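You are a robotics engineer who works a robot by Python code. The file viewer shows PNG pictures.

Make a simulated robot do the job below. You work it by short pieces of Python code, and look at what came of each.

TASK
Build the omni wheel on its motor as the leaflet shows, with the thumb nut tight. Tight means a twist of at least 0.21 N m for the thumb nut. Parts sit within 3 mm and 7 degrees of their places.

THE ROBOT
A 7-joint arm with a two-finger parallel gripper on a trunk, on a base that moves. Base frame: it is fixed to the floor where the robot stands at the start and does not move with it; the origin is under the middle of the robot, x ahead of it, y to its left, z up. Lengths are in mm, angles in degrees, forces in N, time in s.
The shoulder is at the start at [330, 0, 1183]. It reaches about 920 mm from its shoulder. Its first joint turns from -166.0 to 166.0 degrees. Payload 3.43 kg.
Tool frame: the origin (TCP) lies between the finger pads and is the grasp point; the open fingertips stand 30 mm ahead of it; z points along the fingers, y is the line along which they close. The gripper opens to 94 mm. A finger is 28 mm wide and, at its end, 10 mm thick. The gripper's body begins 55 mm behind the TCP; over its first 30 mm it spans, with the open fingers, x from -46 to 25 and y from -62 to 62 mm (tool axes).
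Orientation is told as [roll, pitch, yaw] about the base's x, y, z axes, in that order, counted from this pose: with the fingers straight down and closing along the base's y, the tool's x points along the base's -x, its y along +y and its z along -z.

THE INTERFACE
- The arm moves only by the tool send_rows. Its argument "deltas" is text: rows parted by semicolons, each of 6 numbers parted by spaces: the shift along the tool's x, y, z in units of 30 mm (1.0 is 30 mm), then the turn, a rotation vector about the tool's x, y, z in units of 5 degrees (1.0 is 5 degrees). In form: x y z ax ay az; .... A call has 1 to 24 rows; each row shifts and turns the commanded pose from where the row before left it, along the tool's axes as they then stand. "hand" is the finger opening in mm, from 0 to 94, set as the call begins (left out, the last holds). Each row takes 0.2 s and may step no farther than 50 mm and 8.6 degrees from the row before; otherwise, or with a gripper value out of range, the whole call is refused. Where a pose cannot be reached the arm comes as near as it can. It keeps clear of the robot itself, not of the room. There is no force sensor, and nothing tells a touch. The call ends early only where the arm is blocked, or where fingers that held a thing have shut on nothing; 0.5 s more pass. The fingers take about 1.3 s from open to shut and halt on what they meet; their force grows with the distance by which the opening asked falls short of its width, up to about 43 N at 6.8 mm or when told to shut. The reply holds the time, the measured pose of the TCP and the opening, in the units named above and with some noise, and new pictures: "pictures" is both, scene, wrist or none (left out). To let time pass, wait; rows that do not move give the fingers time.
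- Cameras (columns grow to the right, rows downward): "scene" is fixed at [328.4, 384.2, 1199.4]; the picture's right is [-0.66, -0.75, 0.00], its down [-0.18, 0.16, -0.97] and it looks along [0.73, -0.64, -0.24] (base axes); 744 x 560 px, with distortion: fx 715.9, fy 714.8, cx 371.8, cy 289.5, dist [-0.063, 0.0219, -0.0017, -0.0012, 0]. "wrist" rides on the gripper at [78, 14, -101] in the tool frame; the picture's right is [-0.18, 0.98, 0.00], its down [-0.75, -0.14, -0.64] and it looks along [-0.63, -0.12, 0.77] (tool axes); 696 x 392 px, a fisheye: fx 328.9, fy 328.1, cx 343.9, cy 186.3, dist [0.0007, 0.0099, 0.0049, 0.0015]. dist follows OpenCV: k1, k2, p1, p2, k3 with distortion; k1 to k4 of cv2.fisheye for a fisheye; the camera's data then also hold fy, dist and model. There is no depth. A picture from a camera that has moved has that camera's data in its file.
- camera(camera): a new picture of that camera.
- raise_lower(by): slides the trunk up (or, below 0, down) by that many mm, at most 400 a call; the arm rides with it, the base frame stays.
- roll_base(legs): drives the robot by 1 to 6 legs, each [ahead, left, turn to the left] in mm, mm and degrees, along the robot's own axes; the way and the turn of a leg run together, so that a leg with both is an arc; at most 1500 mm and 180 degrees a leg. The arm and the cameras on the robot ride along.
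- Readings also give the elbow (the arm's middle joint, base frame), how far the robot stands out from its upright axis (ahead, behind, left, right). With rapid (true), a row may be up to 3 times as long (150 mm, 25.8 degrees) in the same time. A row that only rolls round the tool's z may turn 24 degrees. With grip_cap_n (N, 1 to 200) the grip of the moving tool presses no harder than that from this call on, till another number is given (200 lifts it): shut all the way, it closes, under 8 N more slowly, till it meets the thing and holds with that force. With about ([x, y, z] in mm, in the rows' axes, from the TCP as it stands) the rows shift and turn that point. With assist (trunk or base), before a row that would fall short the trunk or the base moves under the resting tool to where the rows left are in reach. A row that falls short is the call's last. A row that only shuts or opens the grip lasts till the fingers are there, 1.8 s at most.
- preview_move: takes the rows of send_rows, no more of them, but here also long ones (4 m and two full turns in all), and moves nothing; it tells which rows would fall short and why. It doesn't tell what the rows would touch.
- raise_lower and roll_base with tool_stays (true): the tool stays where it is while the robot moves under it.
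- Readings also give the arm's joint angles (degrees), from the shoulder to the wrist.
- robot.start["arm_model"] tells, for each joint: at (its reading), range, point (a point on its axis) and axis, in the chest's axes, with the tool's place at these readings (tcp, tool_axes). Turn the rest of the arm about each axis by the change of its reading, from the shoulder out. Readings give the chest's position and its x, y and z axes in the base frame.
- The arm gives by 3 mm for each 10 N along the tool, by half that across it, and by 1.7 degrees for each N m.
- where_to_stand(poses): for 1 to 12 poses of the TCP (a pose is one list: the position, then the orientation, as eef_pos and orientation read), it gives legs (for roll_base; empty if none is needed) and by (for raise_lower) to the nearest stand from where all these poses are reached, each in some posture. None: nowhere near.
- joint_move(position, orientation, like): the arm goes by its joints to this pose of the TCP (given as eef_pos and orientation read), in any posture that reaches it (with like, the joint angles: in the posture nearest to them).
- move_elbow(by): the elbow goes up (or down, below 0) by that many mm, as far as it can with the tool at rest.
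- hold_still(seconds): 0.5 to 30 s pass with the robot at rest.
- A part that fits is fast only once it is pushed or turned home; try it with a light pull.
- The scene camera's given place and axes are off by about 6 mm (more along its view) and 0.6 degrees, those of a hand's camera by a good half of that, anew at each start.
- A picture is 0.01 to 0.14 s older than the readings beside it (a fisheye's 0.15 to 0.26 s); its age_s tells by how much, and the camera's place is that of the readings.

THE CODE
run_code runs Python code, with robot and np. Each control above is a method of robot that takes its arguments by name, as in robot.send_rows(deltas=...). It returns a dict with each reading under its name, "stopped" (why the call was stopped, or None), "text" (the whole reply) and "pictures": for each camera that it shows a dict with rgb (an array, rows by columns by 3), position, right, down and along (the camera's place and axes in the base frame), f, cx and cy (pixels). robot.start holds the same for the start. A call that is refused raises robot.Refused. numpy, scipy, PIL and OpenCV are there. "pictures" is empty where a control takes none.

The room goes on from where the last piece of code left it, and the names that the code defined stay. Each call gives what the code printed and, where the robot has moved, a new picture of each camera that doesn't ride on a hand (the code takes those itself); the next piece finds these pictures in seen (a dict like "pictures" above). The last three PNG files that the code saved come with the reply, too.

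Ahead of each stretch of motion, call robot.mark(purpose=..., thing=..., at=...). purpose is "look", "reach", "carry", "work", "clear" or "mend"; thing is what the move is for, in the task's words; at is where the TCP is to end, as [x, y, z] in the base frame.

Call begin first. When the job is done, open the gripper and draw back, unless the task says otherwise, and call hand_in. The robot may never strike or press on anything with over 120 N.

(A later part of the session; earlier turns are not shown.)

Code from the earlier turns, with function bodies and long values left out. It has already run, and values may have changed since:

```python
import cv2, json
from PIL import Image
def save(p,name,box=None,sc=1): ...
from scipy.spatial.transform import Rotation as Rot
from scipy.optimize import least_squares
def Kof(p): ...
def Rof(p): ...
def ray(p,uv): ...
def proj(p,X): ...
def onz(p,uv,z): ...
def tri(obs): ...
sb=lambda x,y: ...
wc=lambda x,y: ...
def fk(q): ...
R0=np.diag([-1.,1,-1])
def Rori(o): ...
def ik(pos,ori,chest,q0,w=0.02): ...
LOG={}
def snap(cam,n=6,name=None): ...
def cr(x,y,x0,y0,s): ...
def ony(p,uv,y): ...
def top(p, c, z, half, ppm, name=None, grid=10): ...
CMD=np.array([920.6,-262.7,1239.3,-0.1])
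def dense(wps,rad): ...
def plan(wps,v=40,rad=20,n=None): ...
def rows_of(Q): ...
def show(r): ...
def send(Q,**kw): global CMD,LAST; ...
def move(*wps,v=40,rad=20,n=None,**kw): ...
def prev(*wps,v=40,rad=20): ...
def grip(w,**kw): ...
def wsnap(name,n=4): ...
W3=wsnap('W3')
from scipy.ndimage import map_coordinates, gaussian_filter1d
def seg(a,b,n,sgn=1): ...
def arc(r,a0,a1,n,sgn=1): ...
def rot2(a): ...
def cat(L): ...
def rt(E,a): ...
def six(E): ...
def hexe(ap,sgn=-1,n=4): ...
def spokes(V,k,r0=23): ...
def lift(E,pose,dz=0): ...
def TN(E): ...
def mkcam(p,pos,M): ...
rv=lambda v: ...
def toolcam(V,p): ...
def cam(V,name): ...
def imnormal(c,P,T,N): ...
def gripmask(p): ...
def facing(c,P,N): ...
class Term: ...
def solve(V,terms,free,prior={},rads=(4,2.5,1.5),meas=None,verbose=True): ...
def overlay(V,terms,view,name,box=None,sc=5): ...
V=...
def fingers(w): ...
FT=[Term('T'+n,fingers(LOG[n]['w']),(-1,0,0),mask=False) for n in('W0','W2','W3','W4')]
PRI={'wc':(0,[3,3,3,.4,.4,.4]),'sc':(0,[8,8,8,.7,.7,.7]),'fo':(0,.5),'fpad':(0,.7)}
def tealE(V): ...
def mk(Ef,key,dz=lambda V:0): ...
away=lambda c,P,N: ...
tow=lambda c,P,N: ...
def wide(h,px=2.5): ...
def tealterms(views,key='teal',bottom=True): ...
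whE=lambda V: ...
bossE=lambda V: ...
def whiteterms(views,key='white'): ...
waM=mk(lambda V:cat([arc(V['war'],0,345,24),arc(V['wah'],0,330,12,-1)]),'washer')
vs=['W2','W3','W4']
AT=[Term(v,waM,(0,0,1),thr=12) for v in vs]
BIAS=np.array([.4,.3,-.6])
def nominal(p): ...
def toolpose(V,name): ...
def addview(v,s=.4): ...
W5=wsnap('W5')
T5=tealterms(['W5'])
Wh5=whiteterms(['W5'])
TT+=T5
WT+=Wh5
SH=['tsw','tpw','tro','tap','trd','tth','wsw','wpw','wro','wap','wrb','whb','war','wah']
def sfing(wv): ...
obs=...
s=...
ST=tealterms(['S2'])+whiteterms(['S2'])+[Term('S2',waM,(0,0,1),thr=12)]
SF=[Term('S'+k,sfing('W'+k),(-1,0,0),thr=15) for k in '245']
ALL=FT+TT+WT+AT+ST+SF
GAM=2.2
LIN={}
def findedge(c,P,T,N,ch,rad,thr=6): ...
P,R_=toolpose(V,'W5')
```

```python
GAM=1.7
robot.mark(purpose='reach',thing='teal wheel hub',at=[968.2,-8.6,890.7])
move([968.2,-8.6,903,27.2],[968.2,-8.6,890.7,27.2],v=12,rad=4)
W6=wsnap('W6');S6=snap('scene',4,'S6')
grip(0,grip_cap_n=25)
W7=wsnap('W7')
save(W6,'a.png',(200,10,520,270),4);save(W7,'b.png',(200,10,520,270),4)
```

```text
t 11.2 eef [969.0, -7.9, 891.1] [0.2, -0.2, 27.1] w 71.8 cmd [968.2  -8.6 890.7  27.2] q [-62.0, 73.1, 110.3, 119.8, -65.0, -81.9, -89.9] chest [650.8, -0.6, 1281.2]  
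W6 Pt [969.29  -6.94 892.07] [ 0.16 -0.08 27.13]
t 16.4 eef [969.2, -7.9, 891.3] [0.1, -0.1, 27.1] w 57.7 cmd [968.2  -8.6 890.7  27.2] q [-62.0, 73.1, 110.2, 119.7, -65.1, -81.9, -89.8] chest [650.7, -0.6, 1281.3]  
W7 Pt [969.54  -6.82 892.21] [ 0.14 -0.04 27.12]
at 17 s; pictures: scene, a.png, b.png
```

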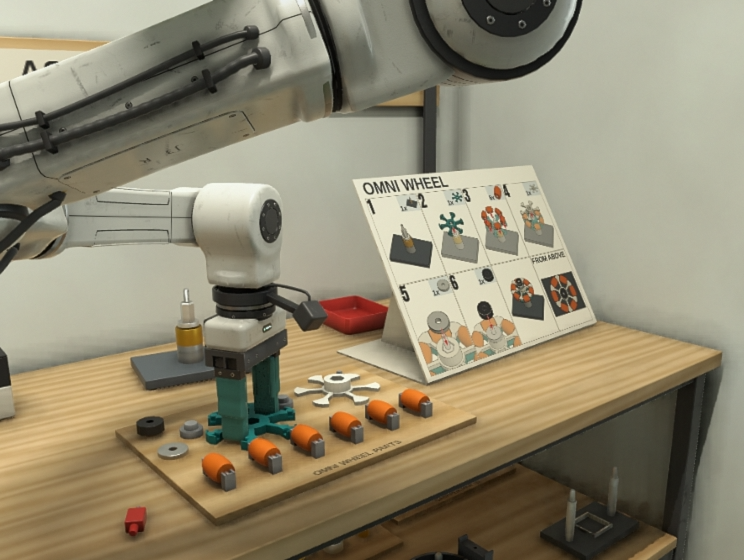

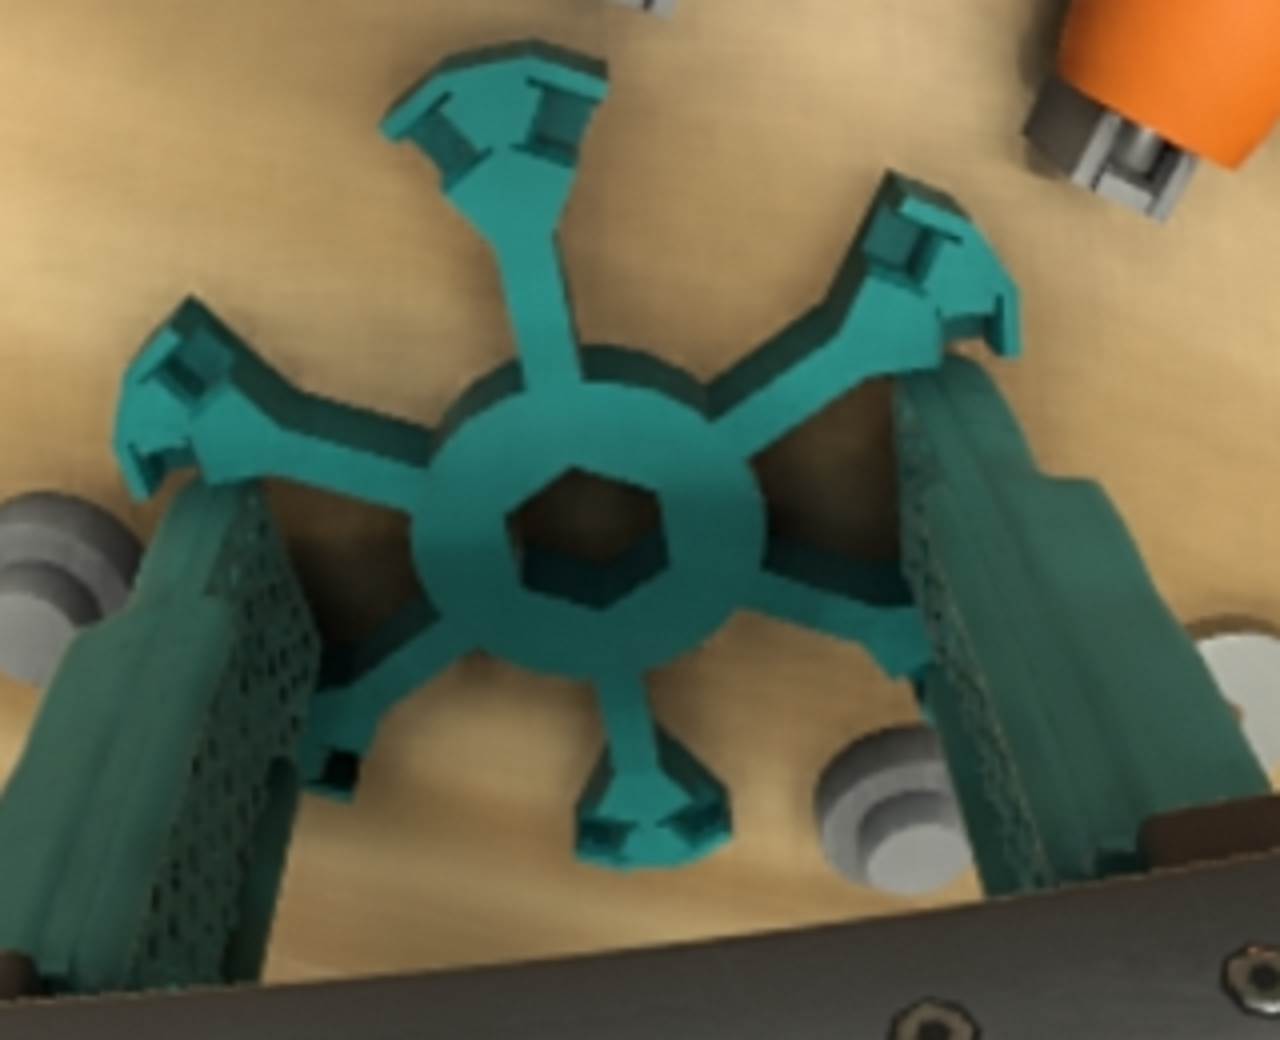

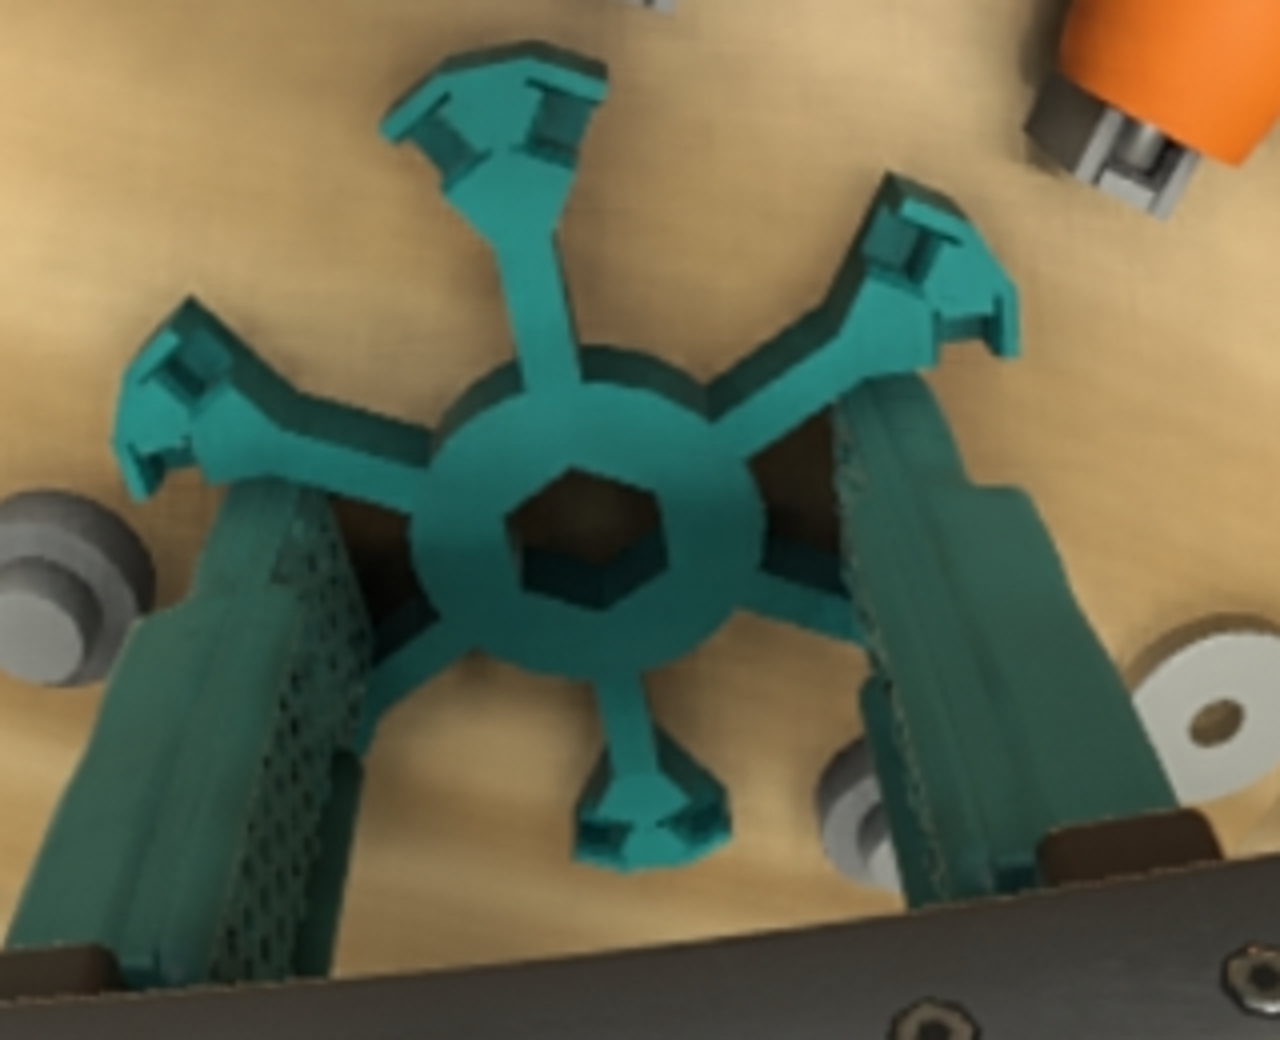

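```python
addview('W6');vs.append('W6');T6=tealterms(['W6']);Wh6=whiteterms(['W6'])
solve(V,T6+Wh6,['dW6'],PRI,rads=(3,2));TT+=T6;WT+=Wh6
ALL=FT+TT+WT+AT+ST+SF
for v in vs: PRI['d'+v]=(0,[.7,.7,.7,.1,.1,.1])
solve(V,ALL,['sc','wc','fo','fhw','fpad','teal','white','washer']+SH+['d'+v for v in vs],PRI,rads=(1.5,1.2))
def report(vs):
    for v in vs:
        p=LOG[v];P,R_=toolpose(V,v);e=Rot.from_matrix(R_@R0).as_euler('xyz',degrees=True)
        print(v,'cmd',P-p['cmd'][:3],e-[0,0,p['cmd'][3]],'eef',P-p['eef'],e-p['ori'],'Pt',P-p['Pt'],e-Rot.from_matrix(p['Rt']@R0).as_euler('xyz',degrees=True))
report(vs)
cS=cam(V,'S2');c3=cam(V,'W3')
for a,b in [((186,447),(833,436)),((614,375),(627,379)),((522,290),(587,481))]: print(tri([(cS,sb(*a)),(c3,wc(*b))]))
save(W3,'a.png',(280,170,430,260),8)
```

```text
dW6 [ 0.26  0.2   0.67  0.07  0.01 -0.  ] +- [0.06 0.04 0.09 0.04 0.06 0.03]
{'W6': (309, 0.2)}
sc [-9.92 -3.09  4.16  0.51 -0.2  -0.19] +- [2.14 1.77 1.67 0.08 0.09 0.14]
wc [ 1.63 -0.18  0.02  0.18 -0.08 -0.16] +- [0.54 0.52 0.61 0.06 0.07 0.06]
fo [-0.03  0.1   0.02] +- [0.48 0.48 0.49]
fhw 13.7 +- 0.07
fpad 0.62 +- 0.12
teal [968.23  -8.   868.65  27.2 ] +- [0.62 0.6  0.69 0.08]
white [ 992.49 -150.9   863.45   -2.61] +- [0.65 0.61 0.7  0.08]
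washer [973.29  86.51 863.52] +- [0.66 0.68 0.74]
tsw 2.89 +- 0.02
tpw 15.61 +- 0.04
tro 54.64 +- 0.12
tap 8.74 +- 0.04
trd 19.9 +- 0.05
tth 9.99 +- 0.07
wsw 2.85 +- 0.03
wpw 15.61 +- 0.05
wro 54.59 +- 0.12
wap 8.69 +- 0.04
wrb 16.91 +- 0.05
whb 13.07 +- 0.05
war 15.66 +- 0.1
wah 4.32 +- 0.14
dW2 [ 0.34  0.6  -0.31 -0.01 -0.08  0.06] +- [0.53 0.56 0.56 0.07 0.08 0.06]
dW3 [ 0.12 -0.76  0.71 -0.01 -0.04 -0.05] +- [0.42 0.41 0.39 0.08 0.09 0.05]
dW4 [-0.56 -0.25 -0.16 -0.17  0.14 -0.22] +- [0.36 0.37 0.35 0.07 0.08 0.05]
dW5 [ 0.09  0.32 -0.66  0.12 -0.01  0.19] +- [0.36 0.36 0.39 0.06 0.07 0.05]
dW6 [ 0.09  0.1   0.38  0.03 -0.02 -0.01] +- [0.36 0.36 0.4  0.06 0.07 0.05]
{'TW0': (41, 0.26), 'TW2': (35, 0.11), 'TW3': (43, 0.1), 'TW4': (43, 0.26), 'W2': (372, 0.12), 'W3': (389, 0.11), 'W4': (374, 0.11), 'W5': (351, 0.12), 'W6': (304, 0.11), 'S2': (341, 0.11), 'S4': (17, 0.69), 'S5': (15, 0.62)}
W2 cmd [ 0.39  0.65 -0.33] [-0.02 -0.06  0.07] eef [ 0.39  0.65 -0.33] [-0.02 -0.06  0.07] Pt [-0.66 -0.19  0.97] [ 0.02 -0.14  0.02]
W3 cmd [ 0.12 -0.73  0.97] [ 0.13 -0.02  0.  ] eef [-0.85 -1.66 -0.1 ] [-0.17 -0.02 -0.12] Pt [ 0.32 -0.54  1.97] [-0.15 -0.09 -0.1 ]
W4 cmd [-0.42 -0.15 -0.44] [-0.05  0.15 -0.24] eef [-0.42 -0.05  0.56] [-0.05  0.25 -0.14] Pt [-1.95 -1.34  1.16] [-0.2   0.25 -0.26]
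W5 cmd [ 0.05  0.77 -0.07] [ 0.15 -0.12  0.26] eef [-0.35 -0.23 -1.47] [ 0.05 -0.02  0.16] Pt [-0.16 -1.08 -0.42] [0.04 0.01 0.05]
W6 cmd [0.31 0.46 0.98] [ 0.11 -0.1  -0.05] eef [-0.49 -0.24  0.58] [-0.09  0.1   0.05] Pt [-0.78 -1.2  -0.4 ] [-0.05 -0.02  0.02]
(array([1178.66,   22.52,  863.74]), [array([-0.1, -0.1]), array([-0.1, -0.1])])
(array([1143.56, -121.24,  863.36]), [array([0.1, 0. ]), array([0.1, 0.1])])
(array([1245.84, -145.28,  864.65]), [array([0.4, 0.3]), array([0.2, 0.4])])
at 17 s; pictures: a.png
```

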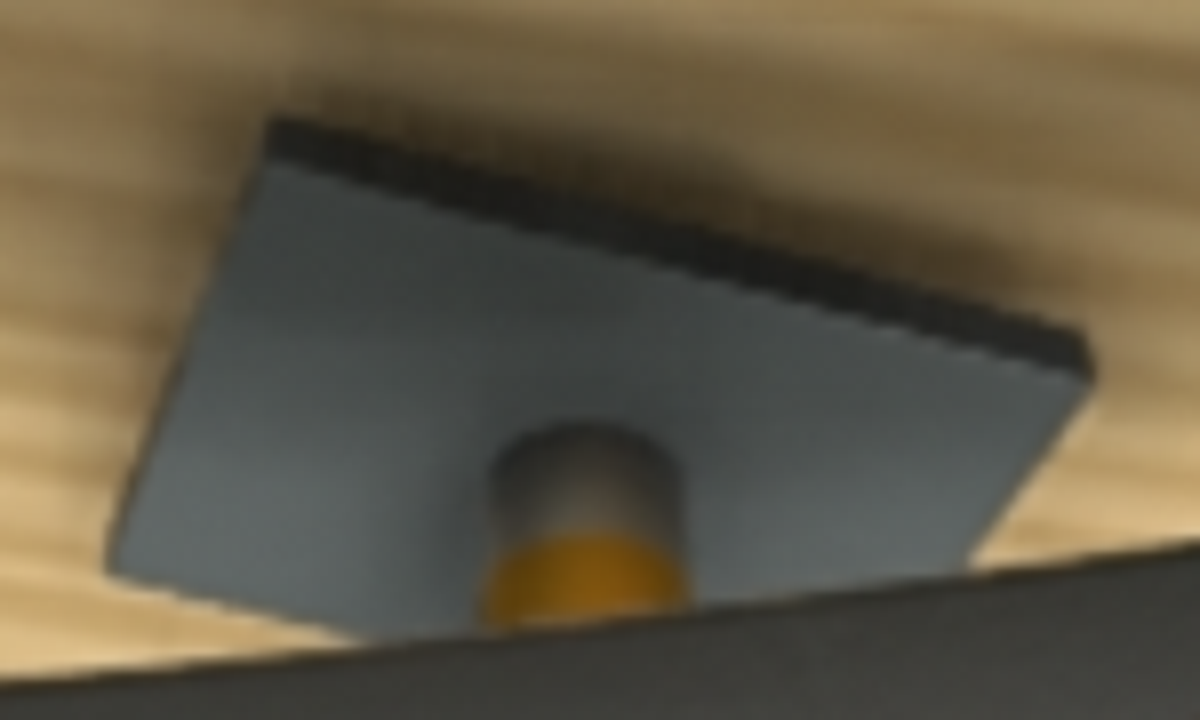

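```python
V.update(plate=np.array([1212.3,-61.4,864,-13.5]),pa=53.,pb=75.,pth=12.)
def plateE(V):
    a,b=V['pa'],V['pb'];return cat([seg([a,-b+8],[a,b-8],20),seg([a-8,b],[-a+8,b],14),seg([-a,b-8],[-a,-b+8],20),seg([-a+8,-b],[a-8,-b],14)])
plT=mk(plateE,'plate');plB=mk(plateE,'plate',lambda V:-V['pth'])
def plateterms(vs): return [t for v in vs for t in (Term(v,plT,(-1,0,0),away,thr=20),Term(v,plT,(.3,.3,.4),wide(12),thr=5),Term(v,plB,(-1,0,0),tow,thr=20))]
PT=plateterms(['S2','W3','W2'])
solve(V,PT,['plate','pa','pb','pth'],rads=(2,1.2))
def zat(c,uv,xy):
    d=ray(c,uv);t=np.dot(np.array(xy)-c['position'][:2],d[:2])/np.dot(d[:2],d[:2]);return c['position']+t*d
for n,uv in [('tip',(313,98)),('hex top',(327,268)),('collar top',(340,497)),('gold bottom',(360,770)),('base',(368,960))]: print(n,zat(cS,cr(*uv,160,280,12),V['plate'][:2]))
# predicted view of shaft for candidate stops
im=cv2.resize(W7['rgb'].astype(np.uint8),None,fx=2,fy=2)
tc=toolcam(V,W7);M=V['plate'][:2]
cands=[(1170,-20,1025,-13.5),(1165,-70,1020,-13.5),(1175,-35,1015,0),(1212,-61,1060,-13.5),(1212,-61,1005,-13.5),(1175,-50,1015,5)]
for k,c in enumerate(cands):
    X=np.array([[*M,z] for z in(917,945,966)]);u=proj(tc,(X-c[:3])@Rori([0,0,c[3]]))*2
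    cv2.polylines(im,[u.astype(np.int32)],False,(255,0,0),2);cv2.putText(im,str(k),tuple(u[-1].astype(int)),0,.7,(255,255,0),2)
Image.fromarray(im).save('a.png')
```

```text
plate [1214.14  -61.67  864.38  -13.4 ] +- [0.35 0.21 0.2  0.21]
pa 55.14 +- 0.24
pb 74.39 +- 0.23
pth 13.6 +- 0.42
{'S2': (53, 0.23), 'W3': (36, 0.32), 'W2': (10, 0.17)}
tip [1214.05  -61.84  970.68]
hex top [1213.99  -61.98  950.25]
collar top [1214.2   -61.56  922.45]
gold bottom [1214.23  -61.48  888.75]
base [1214.57  -60.8   865.03]
at 17 s; pictures: a.png
```

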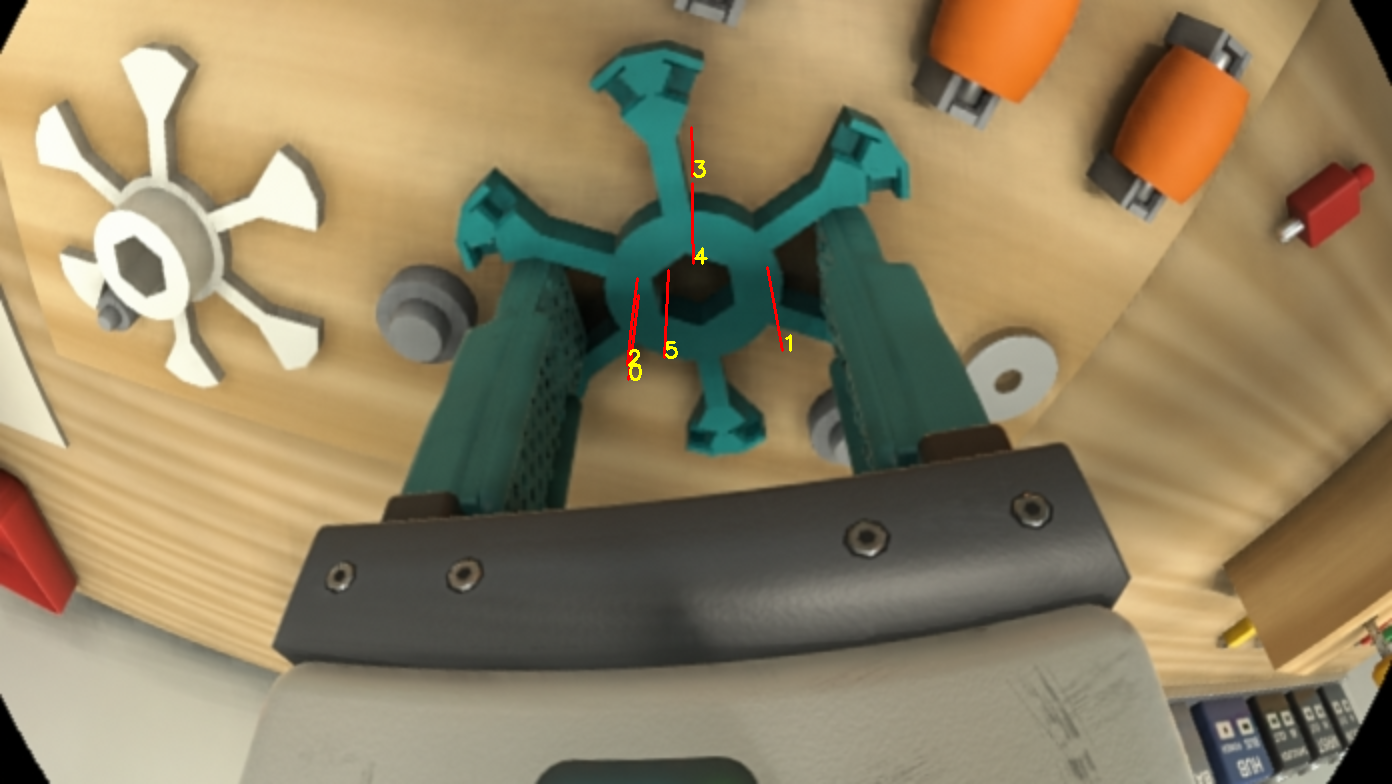

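```python
def predict(c,X): return proj(toolcam(V,W7),(np.array(X)-c[:3])@Rori([0,0,c[3]]))
Xs=np.array([[*M,z] for z in(922,950,970)])
c=np.array([1140,-34,1015,8.]);print(predict(c,Xs)*2)
prev([968.2,-8.6,950,27.2],c,[1214,-61.7,1010,-13.4],[1214,-61.7,954,-13.4],v=45)
robot.mark(purpose='carry',thing='teal wheel hub',at=[1214,-61.7,954.5])
move([968.2,-8.6,960,27.2],c,rad=35,v=35)
W8=wsnap('W8');S8=snap('scene',4,'S8');save(W8,'a.png',(200,10,520,270),4)
```

```text
[[626.5  356.94]
 [620.6  407.21]
 [615.89 449.  ]]
every row is in reach
t 20.9 eef [1140.7, -33.3, 1015.4] [-0.2, 0.1, 8.0] w 57.7 cmd [1140.  -34. 1015.    8.] q [-44.4, 83.3, 92.1, 92.0, -83.4, -88.0, -55.8] chest [650.8, -0.6, 1282.0]  
W8 Pt [1142.46  -31.54 1014.69] [-0.17  0.09  7.9 ]
at 21 s; pictures: scene, a.png
```

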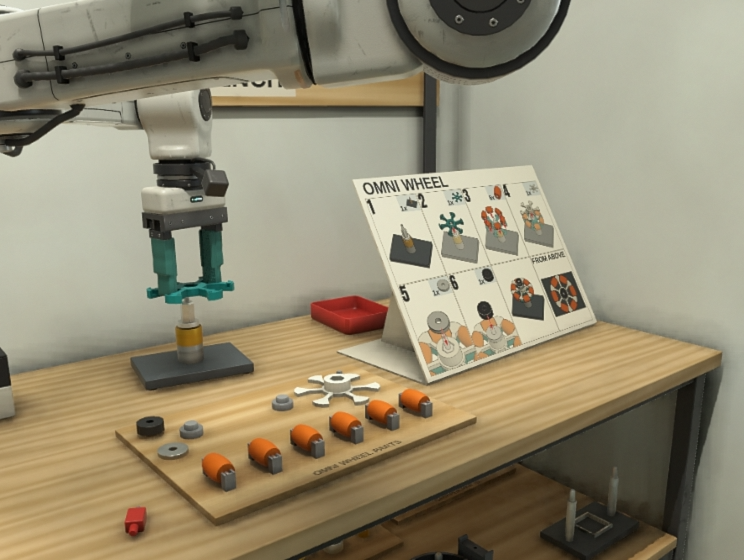

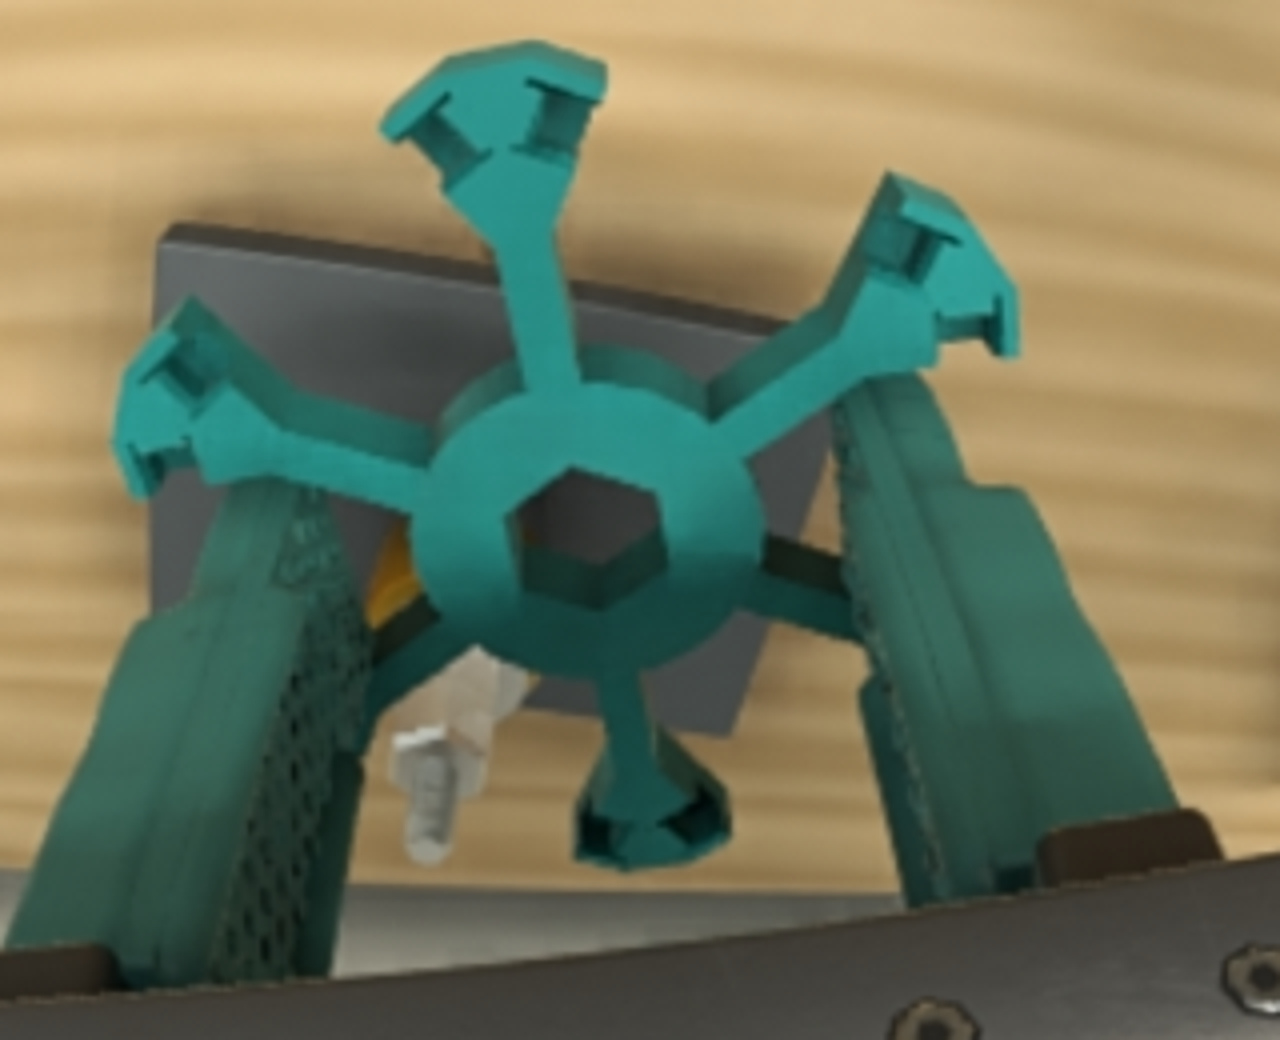

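```python
# held things: a frame 'H' = tool frame turned upright (x ahead, y left, z up)
_cam=cam
def cam(V,name):
    if name[0]=='H':
        c=toolcam(V,LOG[name[1:]]);return mkcam(c,R0@c['position'],R0@Rof(c))
    return _cam(V,name)
def _measure(s,V,rad):
    c=cam(V,s.view);P,T,N=s.model(V);s.u,s.n,s.ok=findedge(c,P,T,N,s.ch,rad,s.thr)
    if s.sel: s.ok&=s.sel(c,P,N)
    if s.mask and c['model']=='fisheye':
        p=LOG[s.view.lstrip('TH')];m=gripmask(p);i=np.clip(s.u.round().astype(int),0,[695,391]);s.ok&=m[i[:,1],i[:,0]]==0
        if s.view[0]=='W' and 'held' in p: s.ok&=p['held'][i[:,1],i[:,0]]==0
Term.measure=_measure
def tealmask(p,k=5):
    a=p['rgb'];p['held']=cv2.dilate(((a[...,1]-a[...,0])>14).astype(np.uint8),np.ones((k,k),np.uint8))
V['hteal']=np.array([0,0,-23,0,0,0.]);HT=tealterms(['HW8'],'hteal')
solve(V,HT,['hteal'],rads=(2,1.2))
tealmask(W8);addview('W8',.6)
P8=plateterms(['W8']);solve(V,P8,['dW8'],PRI,rads=(3,2))
PT+=P8;solve(V,PT,['plate','pa','pb','pth','dW8'],PRI,rads=(1.5,1.2))
c8=cam(V,'W8')
def hexpts(c,z,ang,ap): return np.array([[c[0]+ap/.866*np.cos(np.radians(ang+60*k)),c[1]+ap/.866*np.sin(np.radians(ang+60*k)),z] for k in range(7)])
def circ(c,z,r,n=40): a=np.linspace(0,2*np.pi,n);return np.c_[c[0]+r*np.cos(a),c[1]+r*np.sin(a),np.full(n,z)]
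def draw(c,lines,name,box,sc,dots=False,gain=None):
    a=c['rgb'][box[1]:box[3],box[0]:box[2]].astype(np.float32)
    if gain: a=(a-gain[0])*255/(gain[1]-gain[0])
    im=np.clip(cv2.resize(a,None,fx=sc,fy=sc,interpolation=cv2.INTER_CUBIC),0,255).astype(np.uint8)
    for L in lines:
        u=((proj(c,np.array(L,float)).reshape(-1,2)-box[:2]+.5)*sc-.5).round().astype(np.int32)
        if dots or len(u)==1:
            for q in u: cv2.circle(im,(int(q[0]),int(q[1])),2,(255,0,0),-1)
        else: cv2.polylines(im,[u],False,(255,0,0),1,cv2.LINE_AA)
    if name: Image.fromarray(im).save(name)
    return im
M=V['plate'][:2].copy()
def shaft(M,a=-13.4,dz=0): return [hexpts(M,950+dz,a,8.5),hexpts(M,922.5+dz,a,8.5),circ(M,969.5+dz,4,13),circ(M,950+dz,4,13),circ(M,922.5+dz,15)]
draw(c8,shaft(M),'a.png',(285,160,345,235),14,True,(60,230));draw(cS,shaft(M),'b.png',(170,282,206,334),20,True)
```

```text
hteal [ -0.05   0.08 -23.14  -0.08  -0.21   0.05] +- [0.08 0.04 0.14 0.08 0.22 0.14]
{'HW8': (130, 0.18)}
dW8 [ 0.1   0.33 -0.16  0.02 -0.01 -0.01] +- [0.28 0.3  0.45 0.07 0.07 0.07]
{'W8': (35, 0.38)}
plate [1214.1   -61.72  864.27  -13.32] +- [0.32 0.21 0.19 0.12]
pa 54.97 +- 0.17
pb 74.7 +- 0.17
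pth 13.03 +- 0.32
dW8 [ 0.15  0.28  0.05  0.01 -0.01  0.02] +- [0.33 0.32 0.46 0.07 0.07 0.08]
{'S2': (52, 0.29), 'W3': (36, 0.27), 'W2': (9, 0.08), 'W8': (35, 0.21)}
at 21 s; pictures: a.png, b.png
```

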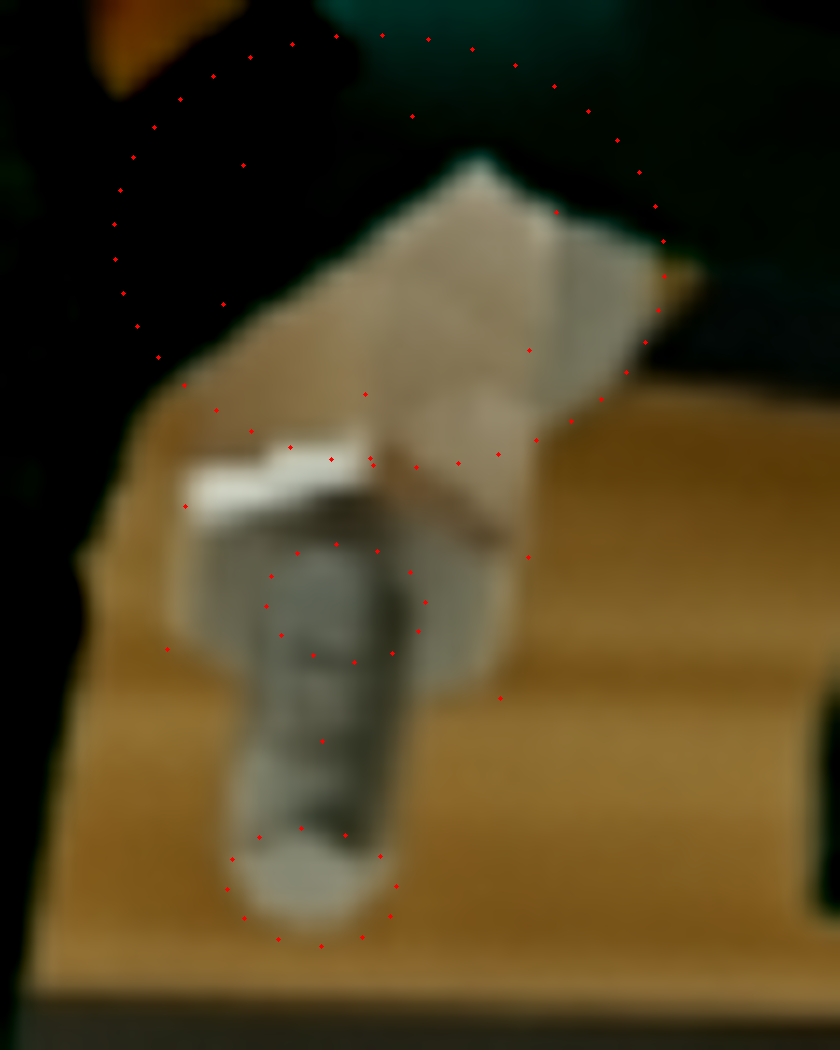

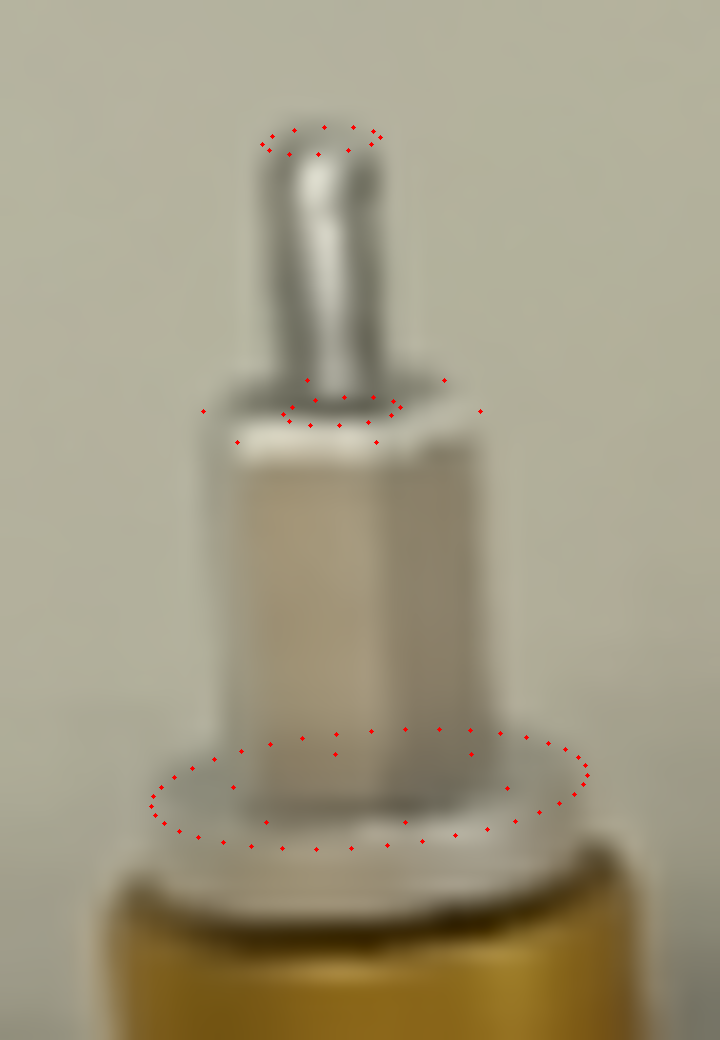

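```python
move([1213.9,-61.9,1015,-13.3],[1213.9,-61.9,987,-13.3],v=16,rad=6)
W9=wsnap('W9');S9=snap('scene',4,'S9');tealmask(W9);addview('W9',.6)
P9=plateterms(['W9']);solve(V,P9,['dW9'],PRI,rads=(3,2))
PT+=P9;solve(V,PT,['plate','pa','pb','pth','dW8','dW9'],PRI,rads=(1.5,1.2));report(['W8','W9'])
M=V['plate'][:2].copy()
draw(cam(V,'W9'),shaft(M)[2:4],'a.png',(305,110,395,195),12,True);overlay(V,P9,'W9','b.png',(200,0,520,270),4);save(S9,'c.png',(135,250,240,350),10)
```

```text
t 25.5 eef [1214.6, -61.5, 987.7] [-0.1, 0.1, -13.1] w 57.5 cmd [1213.9  -61.9  987.   -13.3] q [-33.1, 82.5, 93.6, 72.1, -84.1, -84.3, -26.6] chest [652.1, 0.2, 1277.9]  
W9 Pt [1214.57  -61.64  988.11] [ -0.11   0.05 -13.07]
dW9 [ 0.37  0.25 -0.5   0.01 -0.02  0.02] +- [0.27 0.23 0.31 0.08 0.08 0.08]
{'W9': (16, 0.27)}
plate [1214.    -61.76  864.29  -13.36] +- [0.3  0.2  0.19 0.11]
pa 54.94 +- 0.17
pb 74.78 +- 0.15
pth 13.03 +- 0.32
dW8 [ 0.04  0.27  0.17  0.01 -0.01  0.01] +- [0.32 0.33 0.45 0.07 0.07 0.07]
dW9 [ 0.28  0.2  -0.3   0.01 -0.02  0.01] +- [0.33 0.28 0.43 0.08 0.08 0.08]
{'S2': (52, 0.31), 'W3': (37, 0.28), 'W2': (9, 0.1), 'W8': (34, 0.12), 'W9': (16, 0.24)}
W8 cmd [0.51 0.78 0.43] [-0.08  0.04 -0.01] eef [-0.19  0.08  0.03] [ 0.12 -0.06 -0.01] Pt [-1.95 -1.68  0.73] [ 0.09 -0.05  0.08]
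W9 cmd [0.4  0.21 0.3 ] [-0.04  0.02  0.12] eef [-0.3  -0.19 -0.4 ] [ 0.06 -0.08 -0.08] Pt [-0.28 -0.05 -0.81] [ 0.07 -0.03 -0.11]
at 26 s; pictures: scene, a.png, b.png, c.png
```

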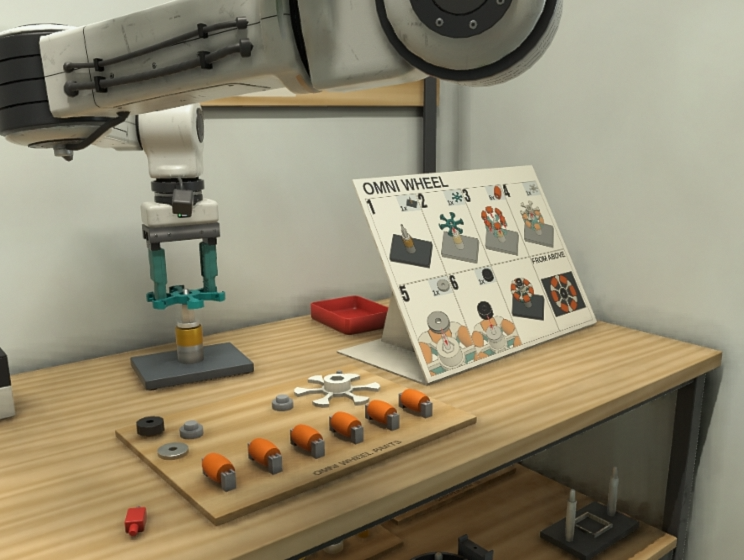

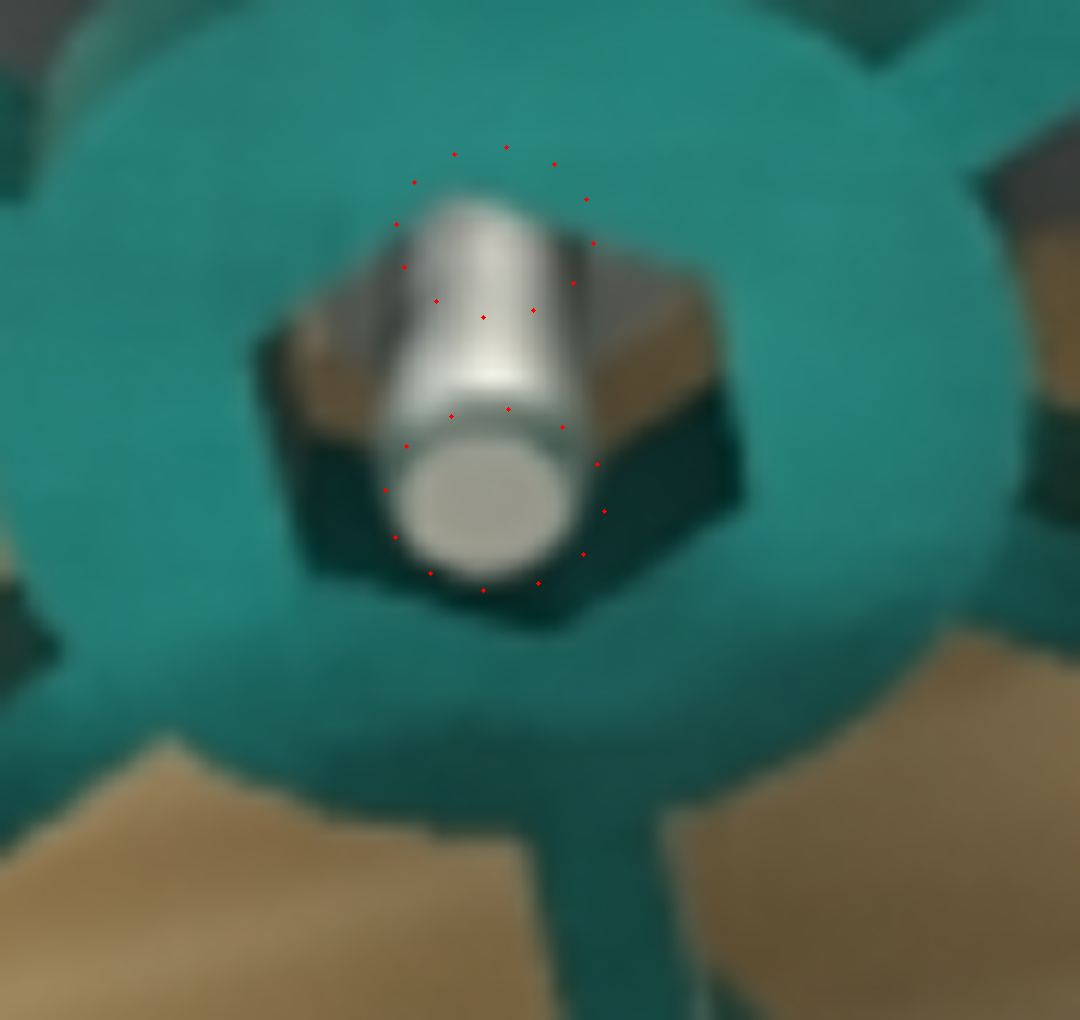

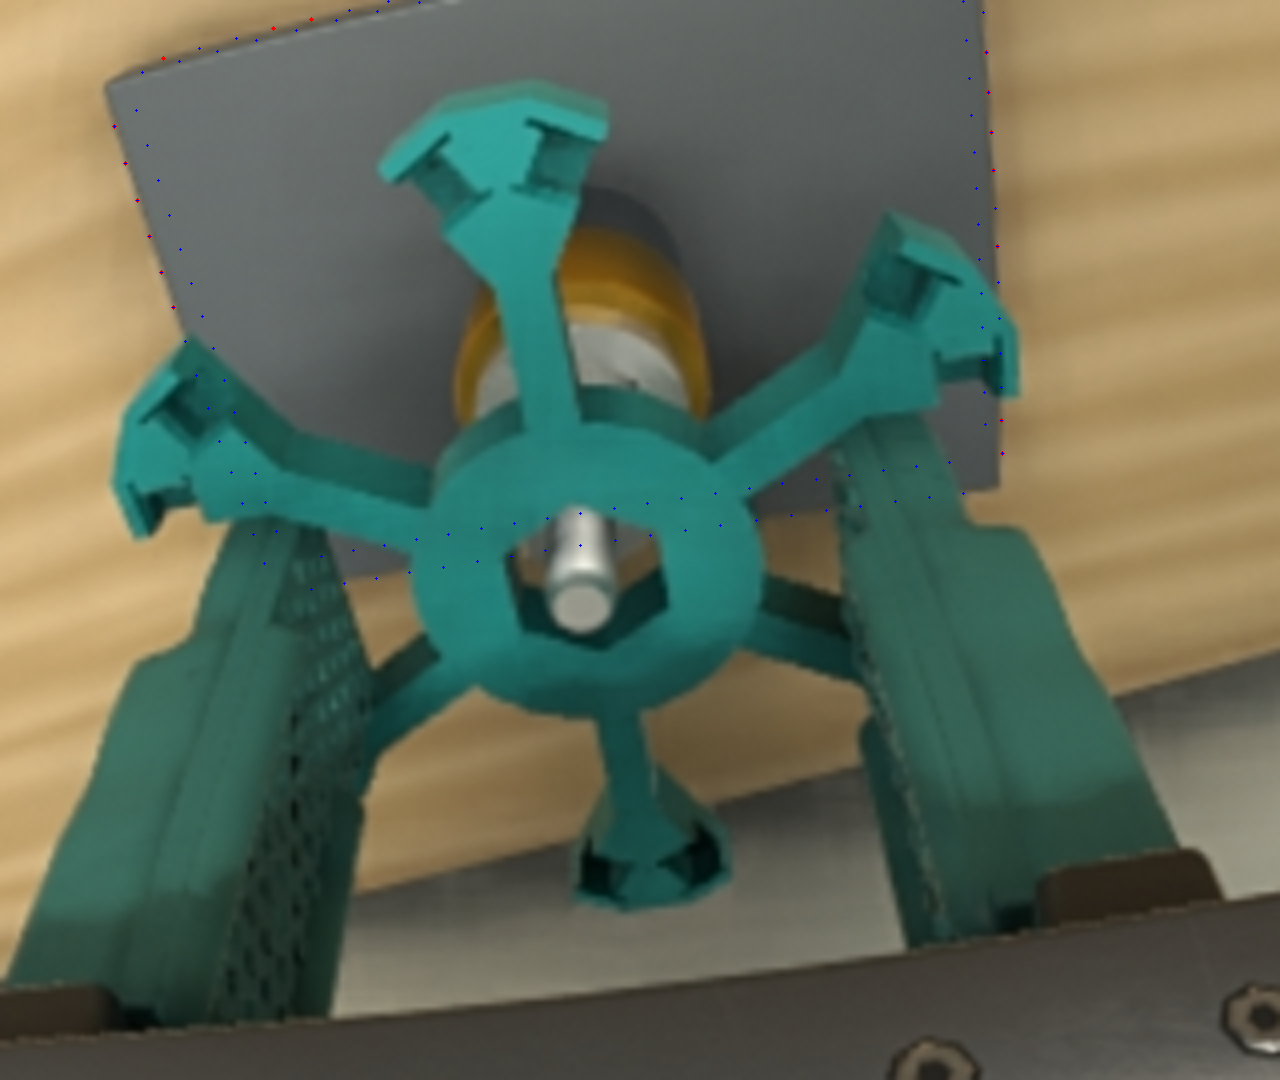

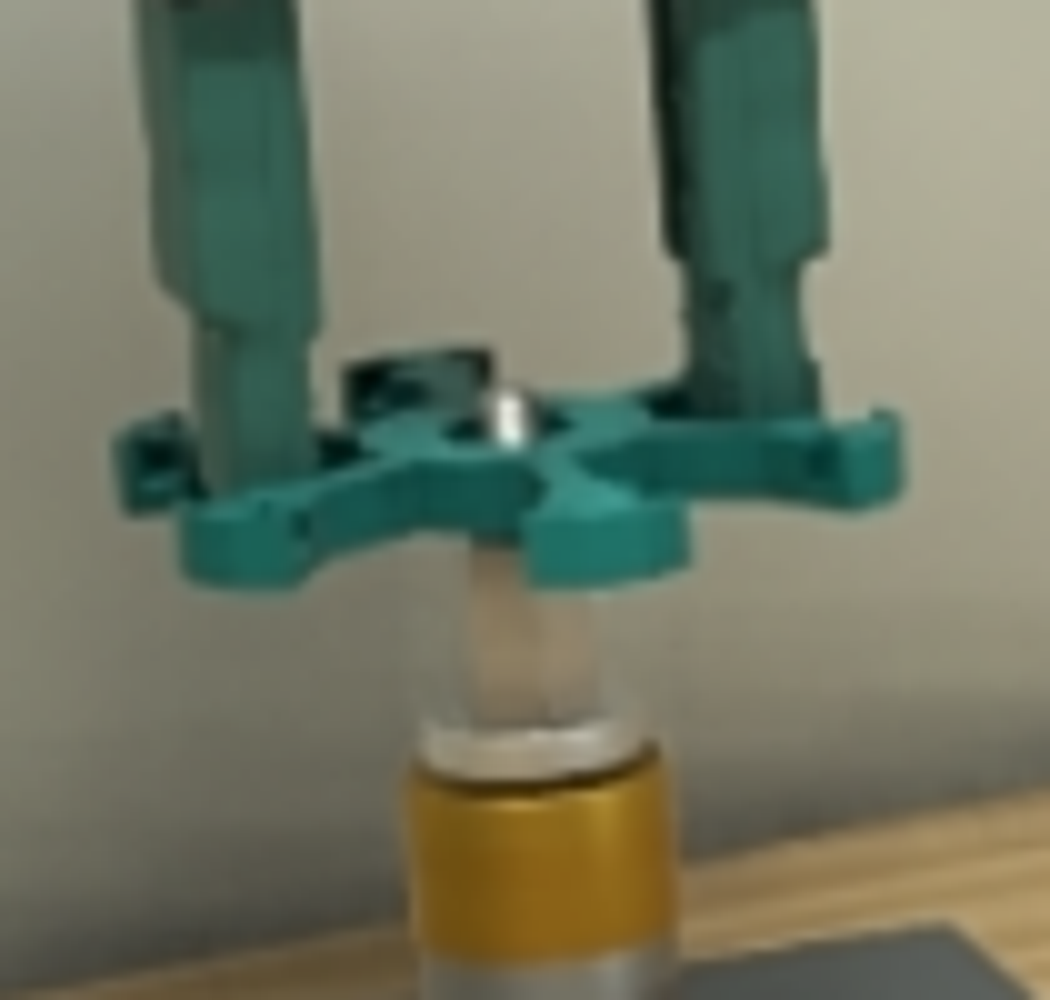

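```python
u=cr(485,505,305,110,12);o=onz(cam(V,'HW9'),u,970.2-987.3);print(o,onz(cam(V,'W9'),u,970.2))
d=rot2(-13.3)@(o[:2]-V['hteal'][:2]);xy=CMD[:2]+d;print(xy)
assert np.linalg.norm(d)<1.2
move([*xy,984,-13.5],[*xy,974,-13.5],v=3,rad=1)
W10=wsnap('W10');S10=snap('scene',4,'S10')
save(W10,'a.png',(270,80,430,230),7);save(S10,'c.png',(135,250,240,350),10)
```

```text
[ -0.61  -0.43 -17.1 ] [1213.6   -61.98  970.2 ]
[1213.24  -62.27]
t 29.7 eef [1214.7, -61.7, 974.7] [0.0, 0.2, -13.5] w 57.5 cmd [1213.24  -62.27  974.    -13.5 ] q [-33.0, 81.3, 94.0, 71.5, -83.2, -83.6, -25.9] chest [652.1, 0.2, 1277.9]  
W10 Pt [1213.72  -61.16  973.88] [ -0.16   0.19 -13.49]
at 30 s; pictures: scene, a.png, c.png
```

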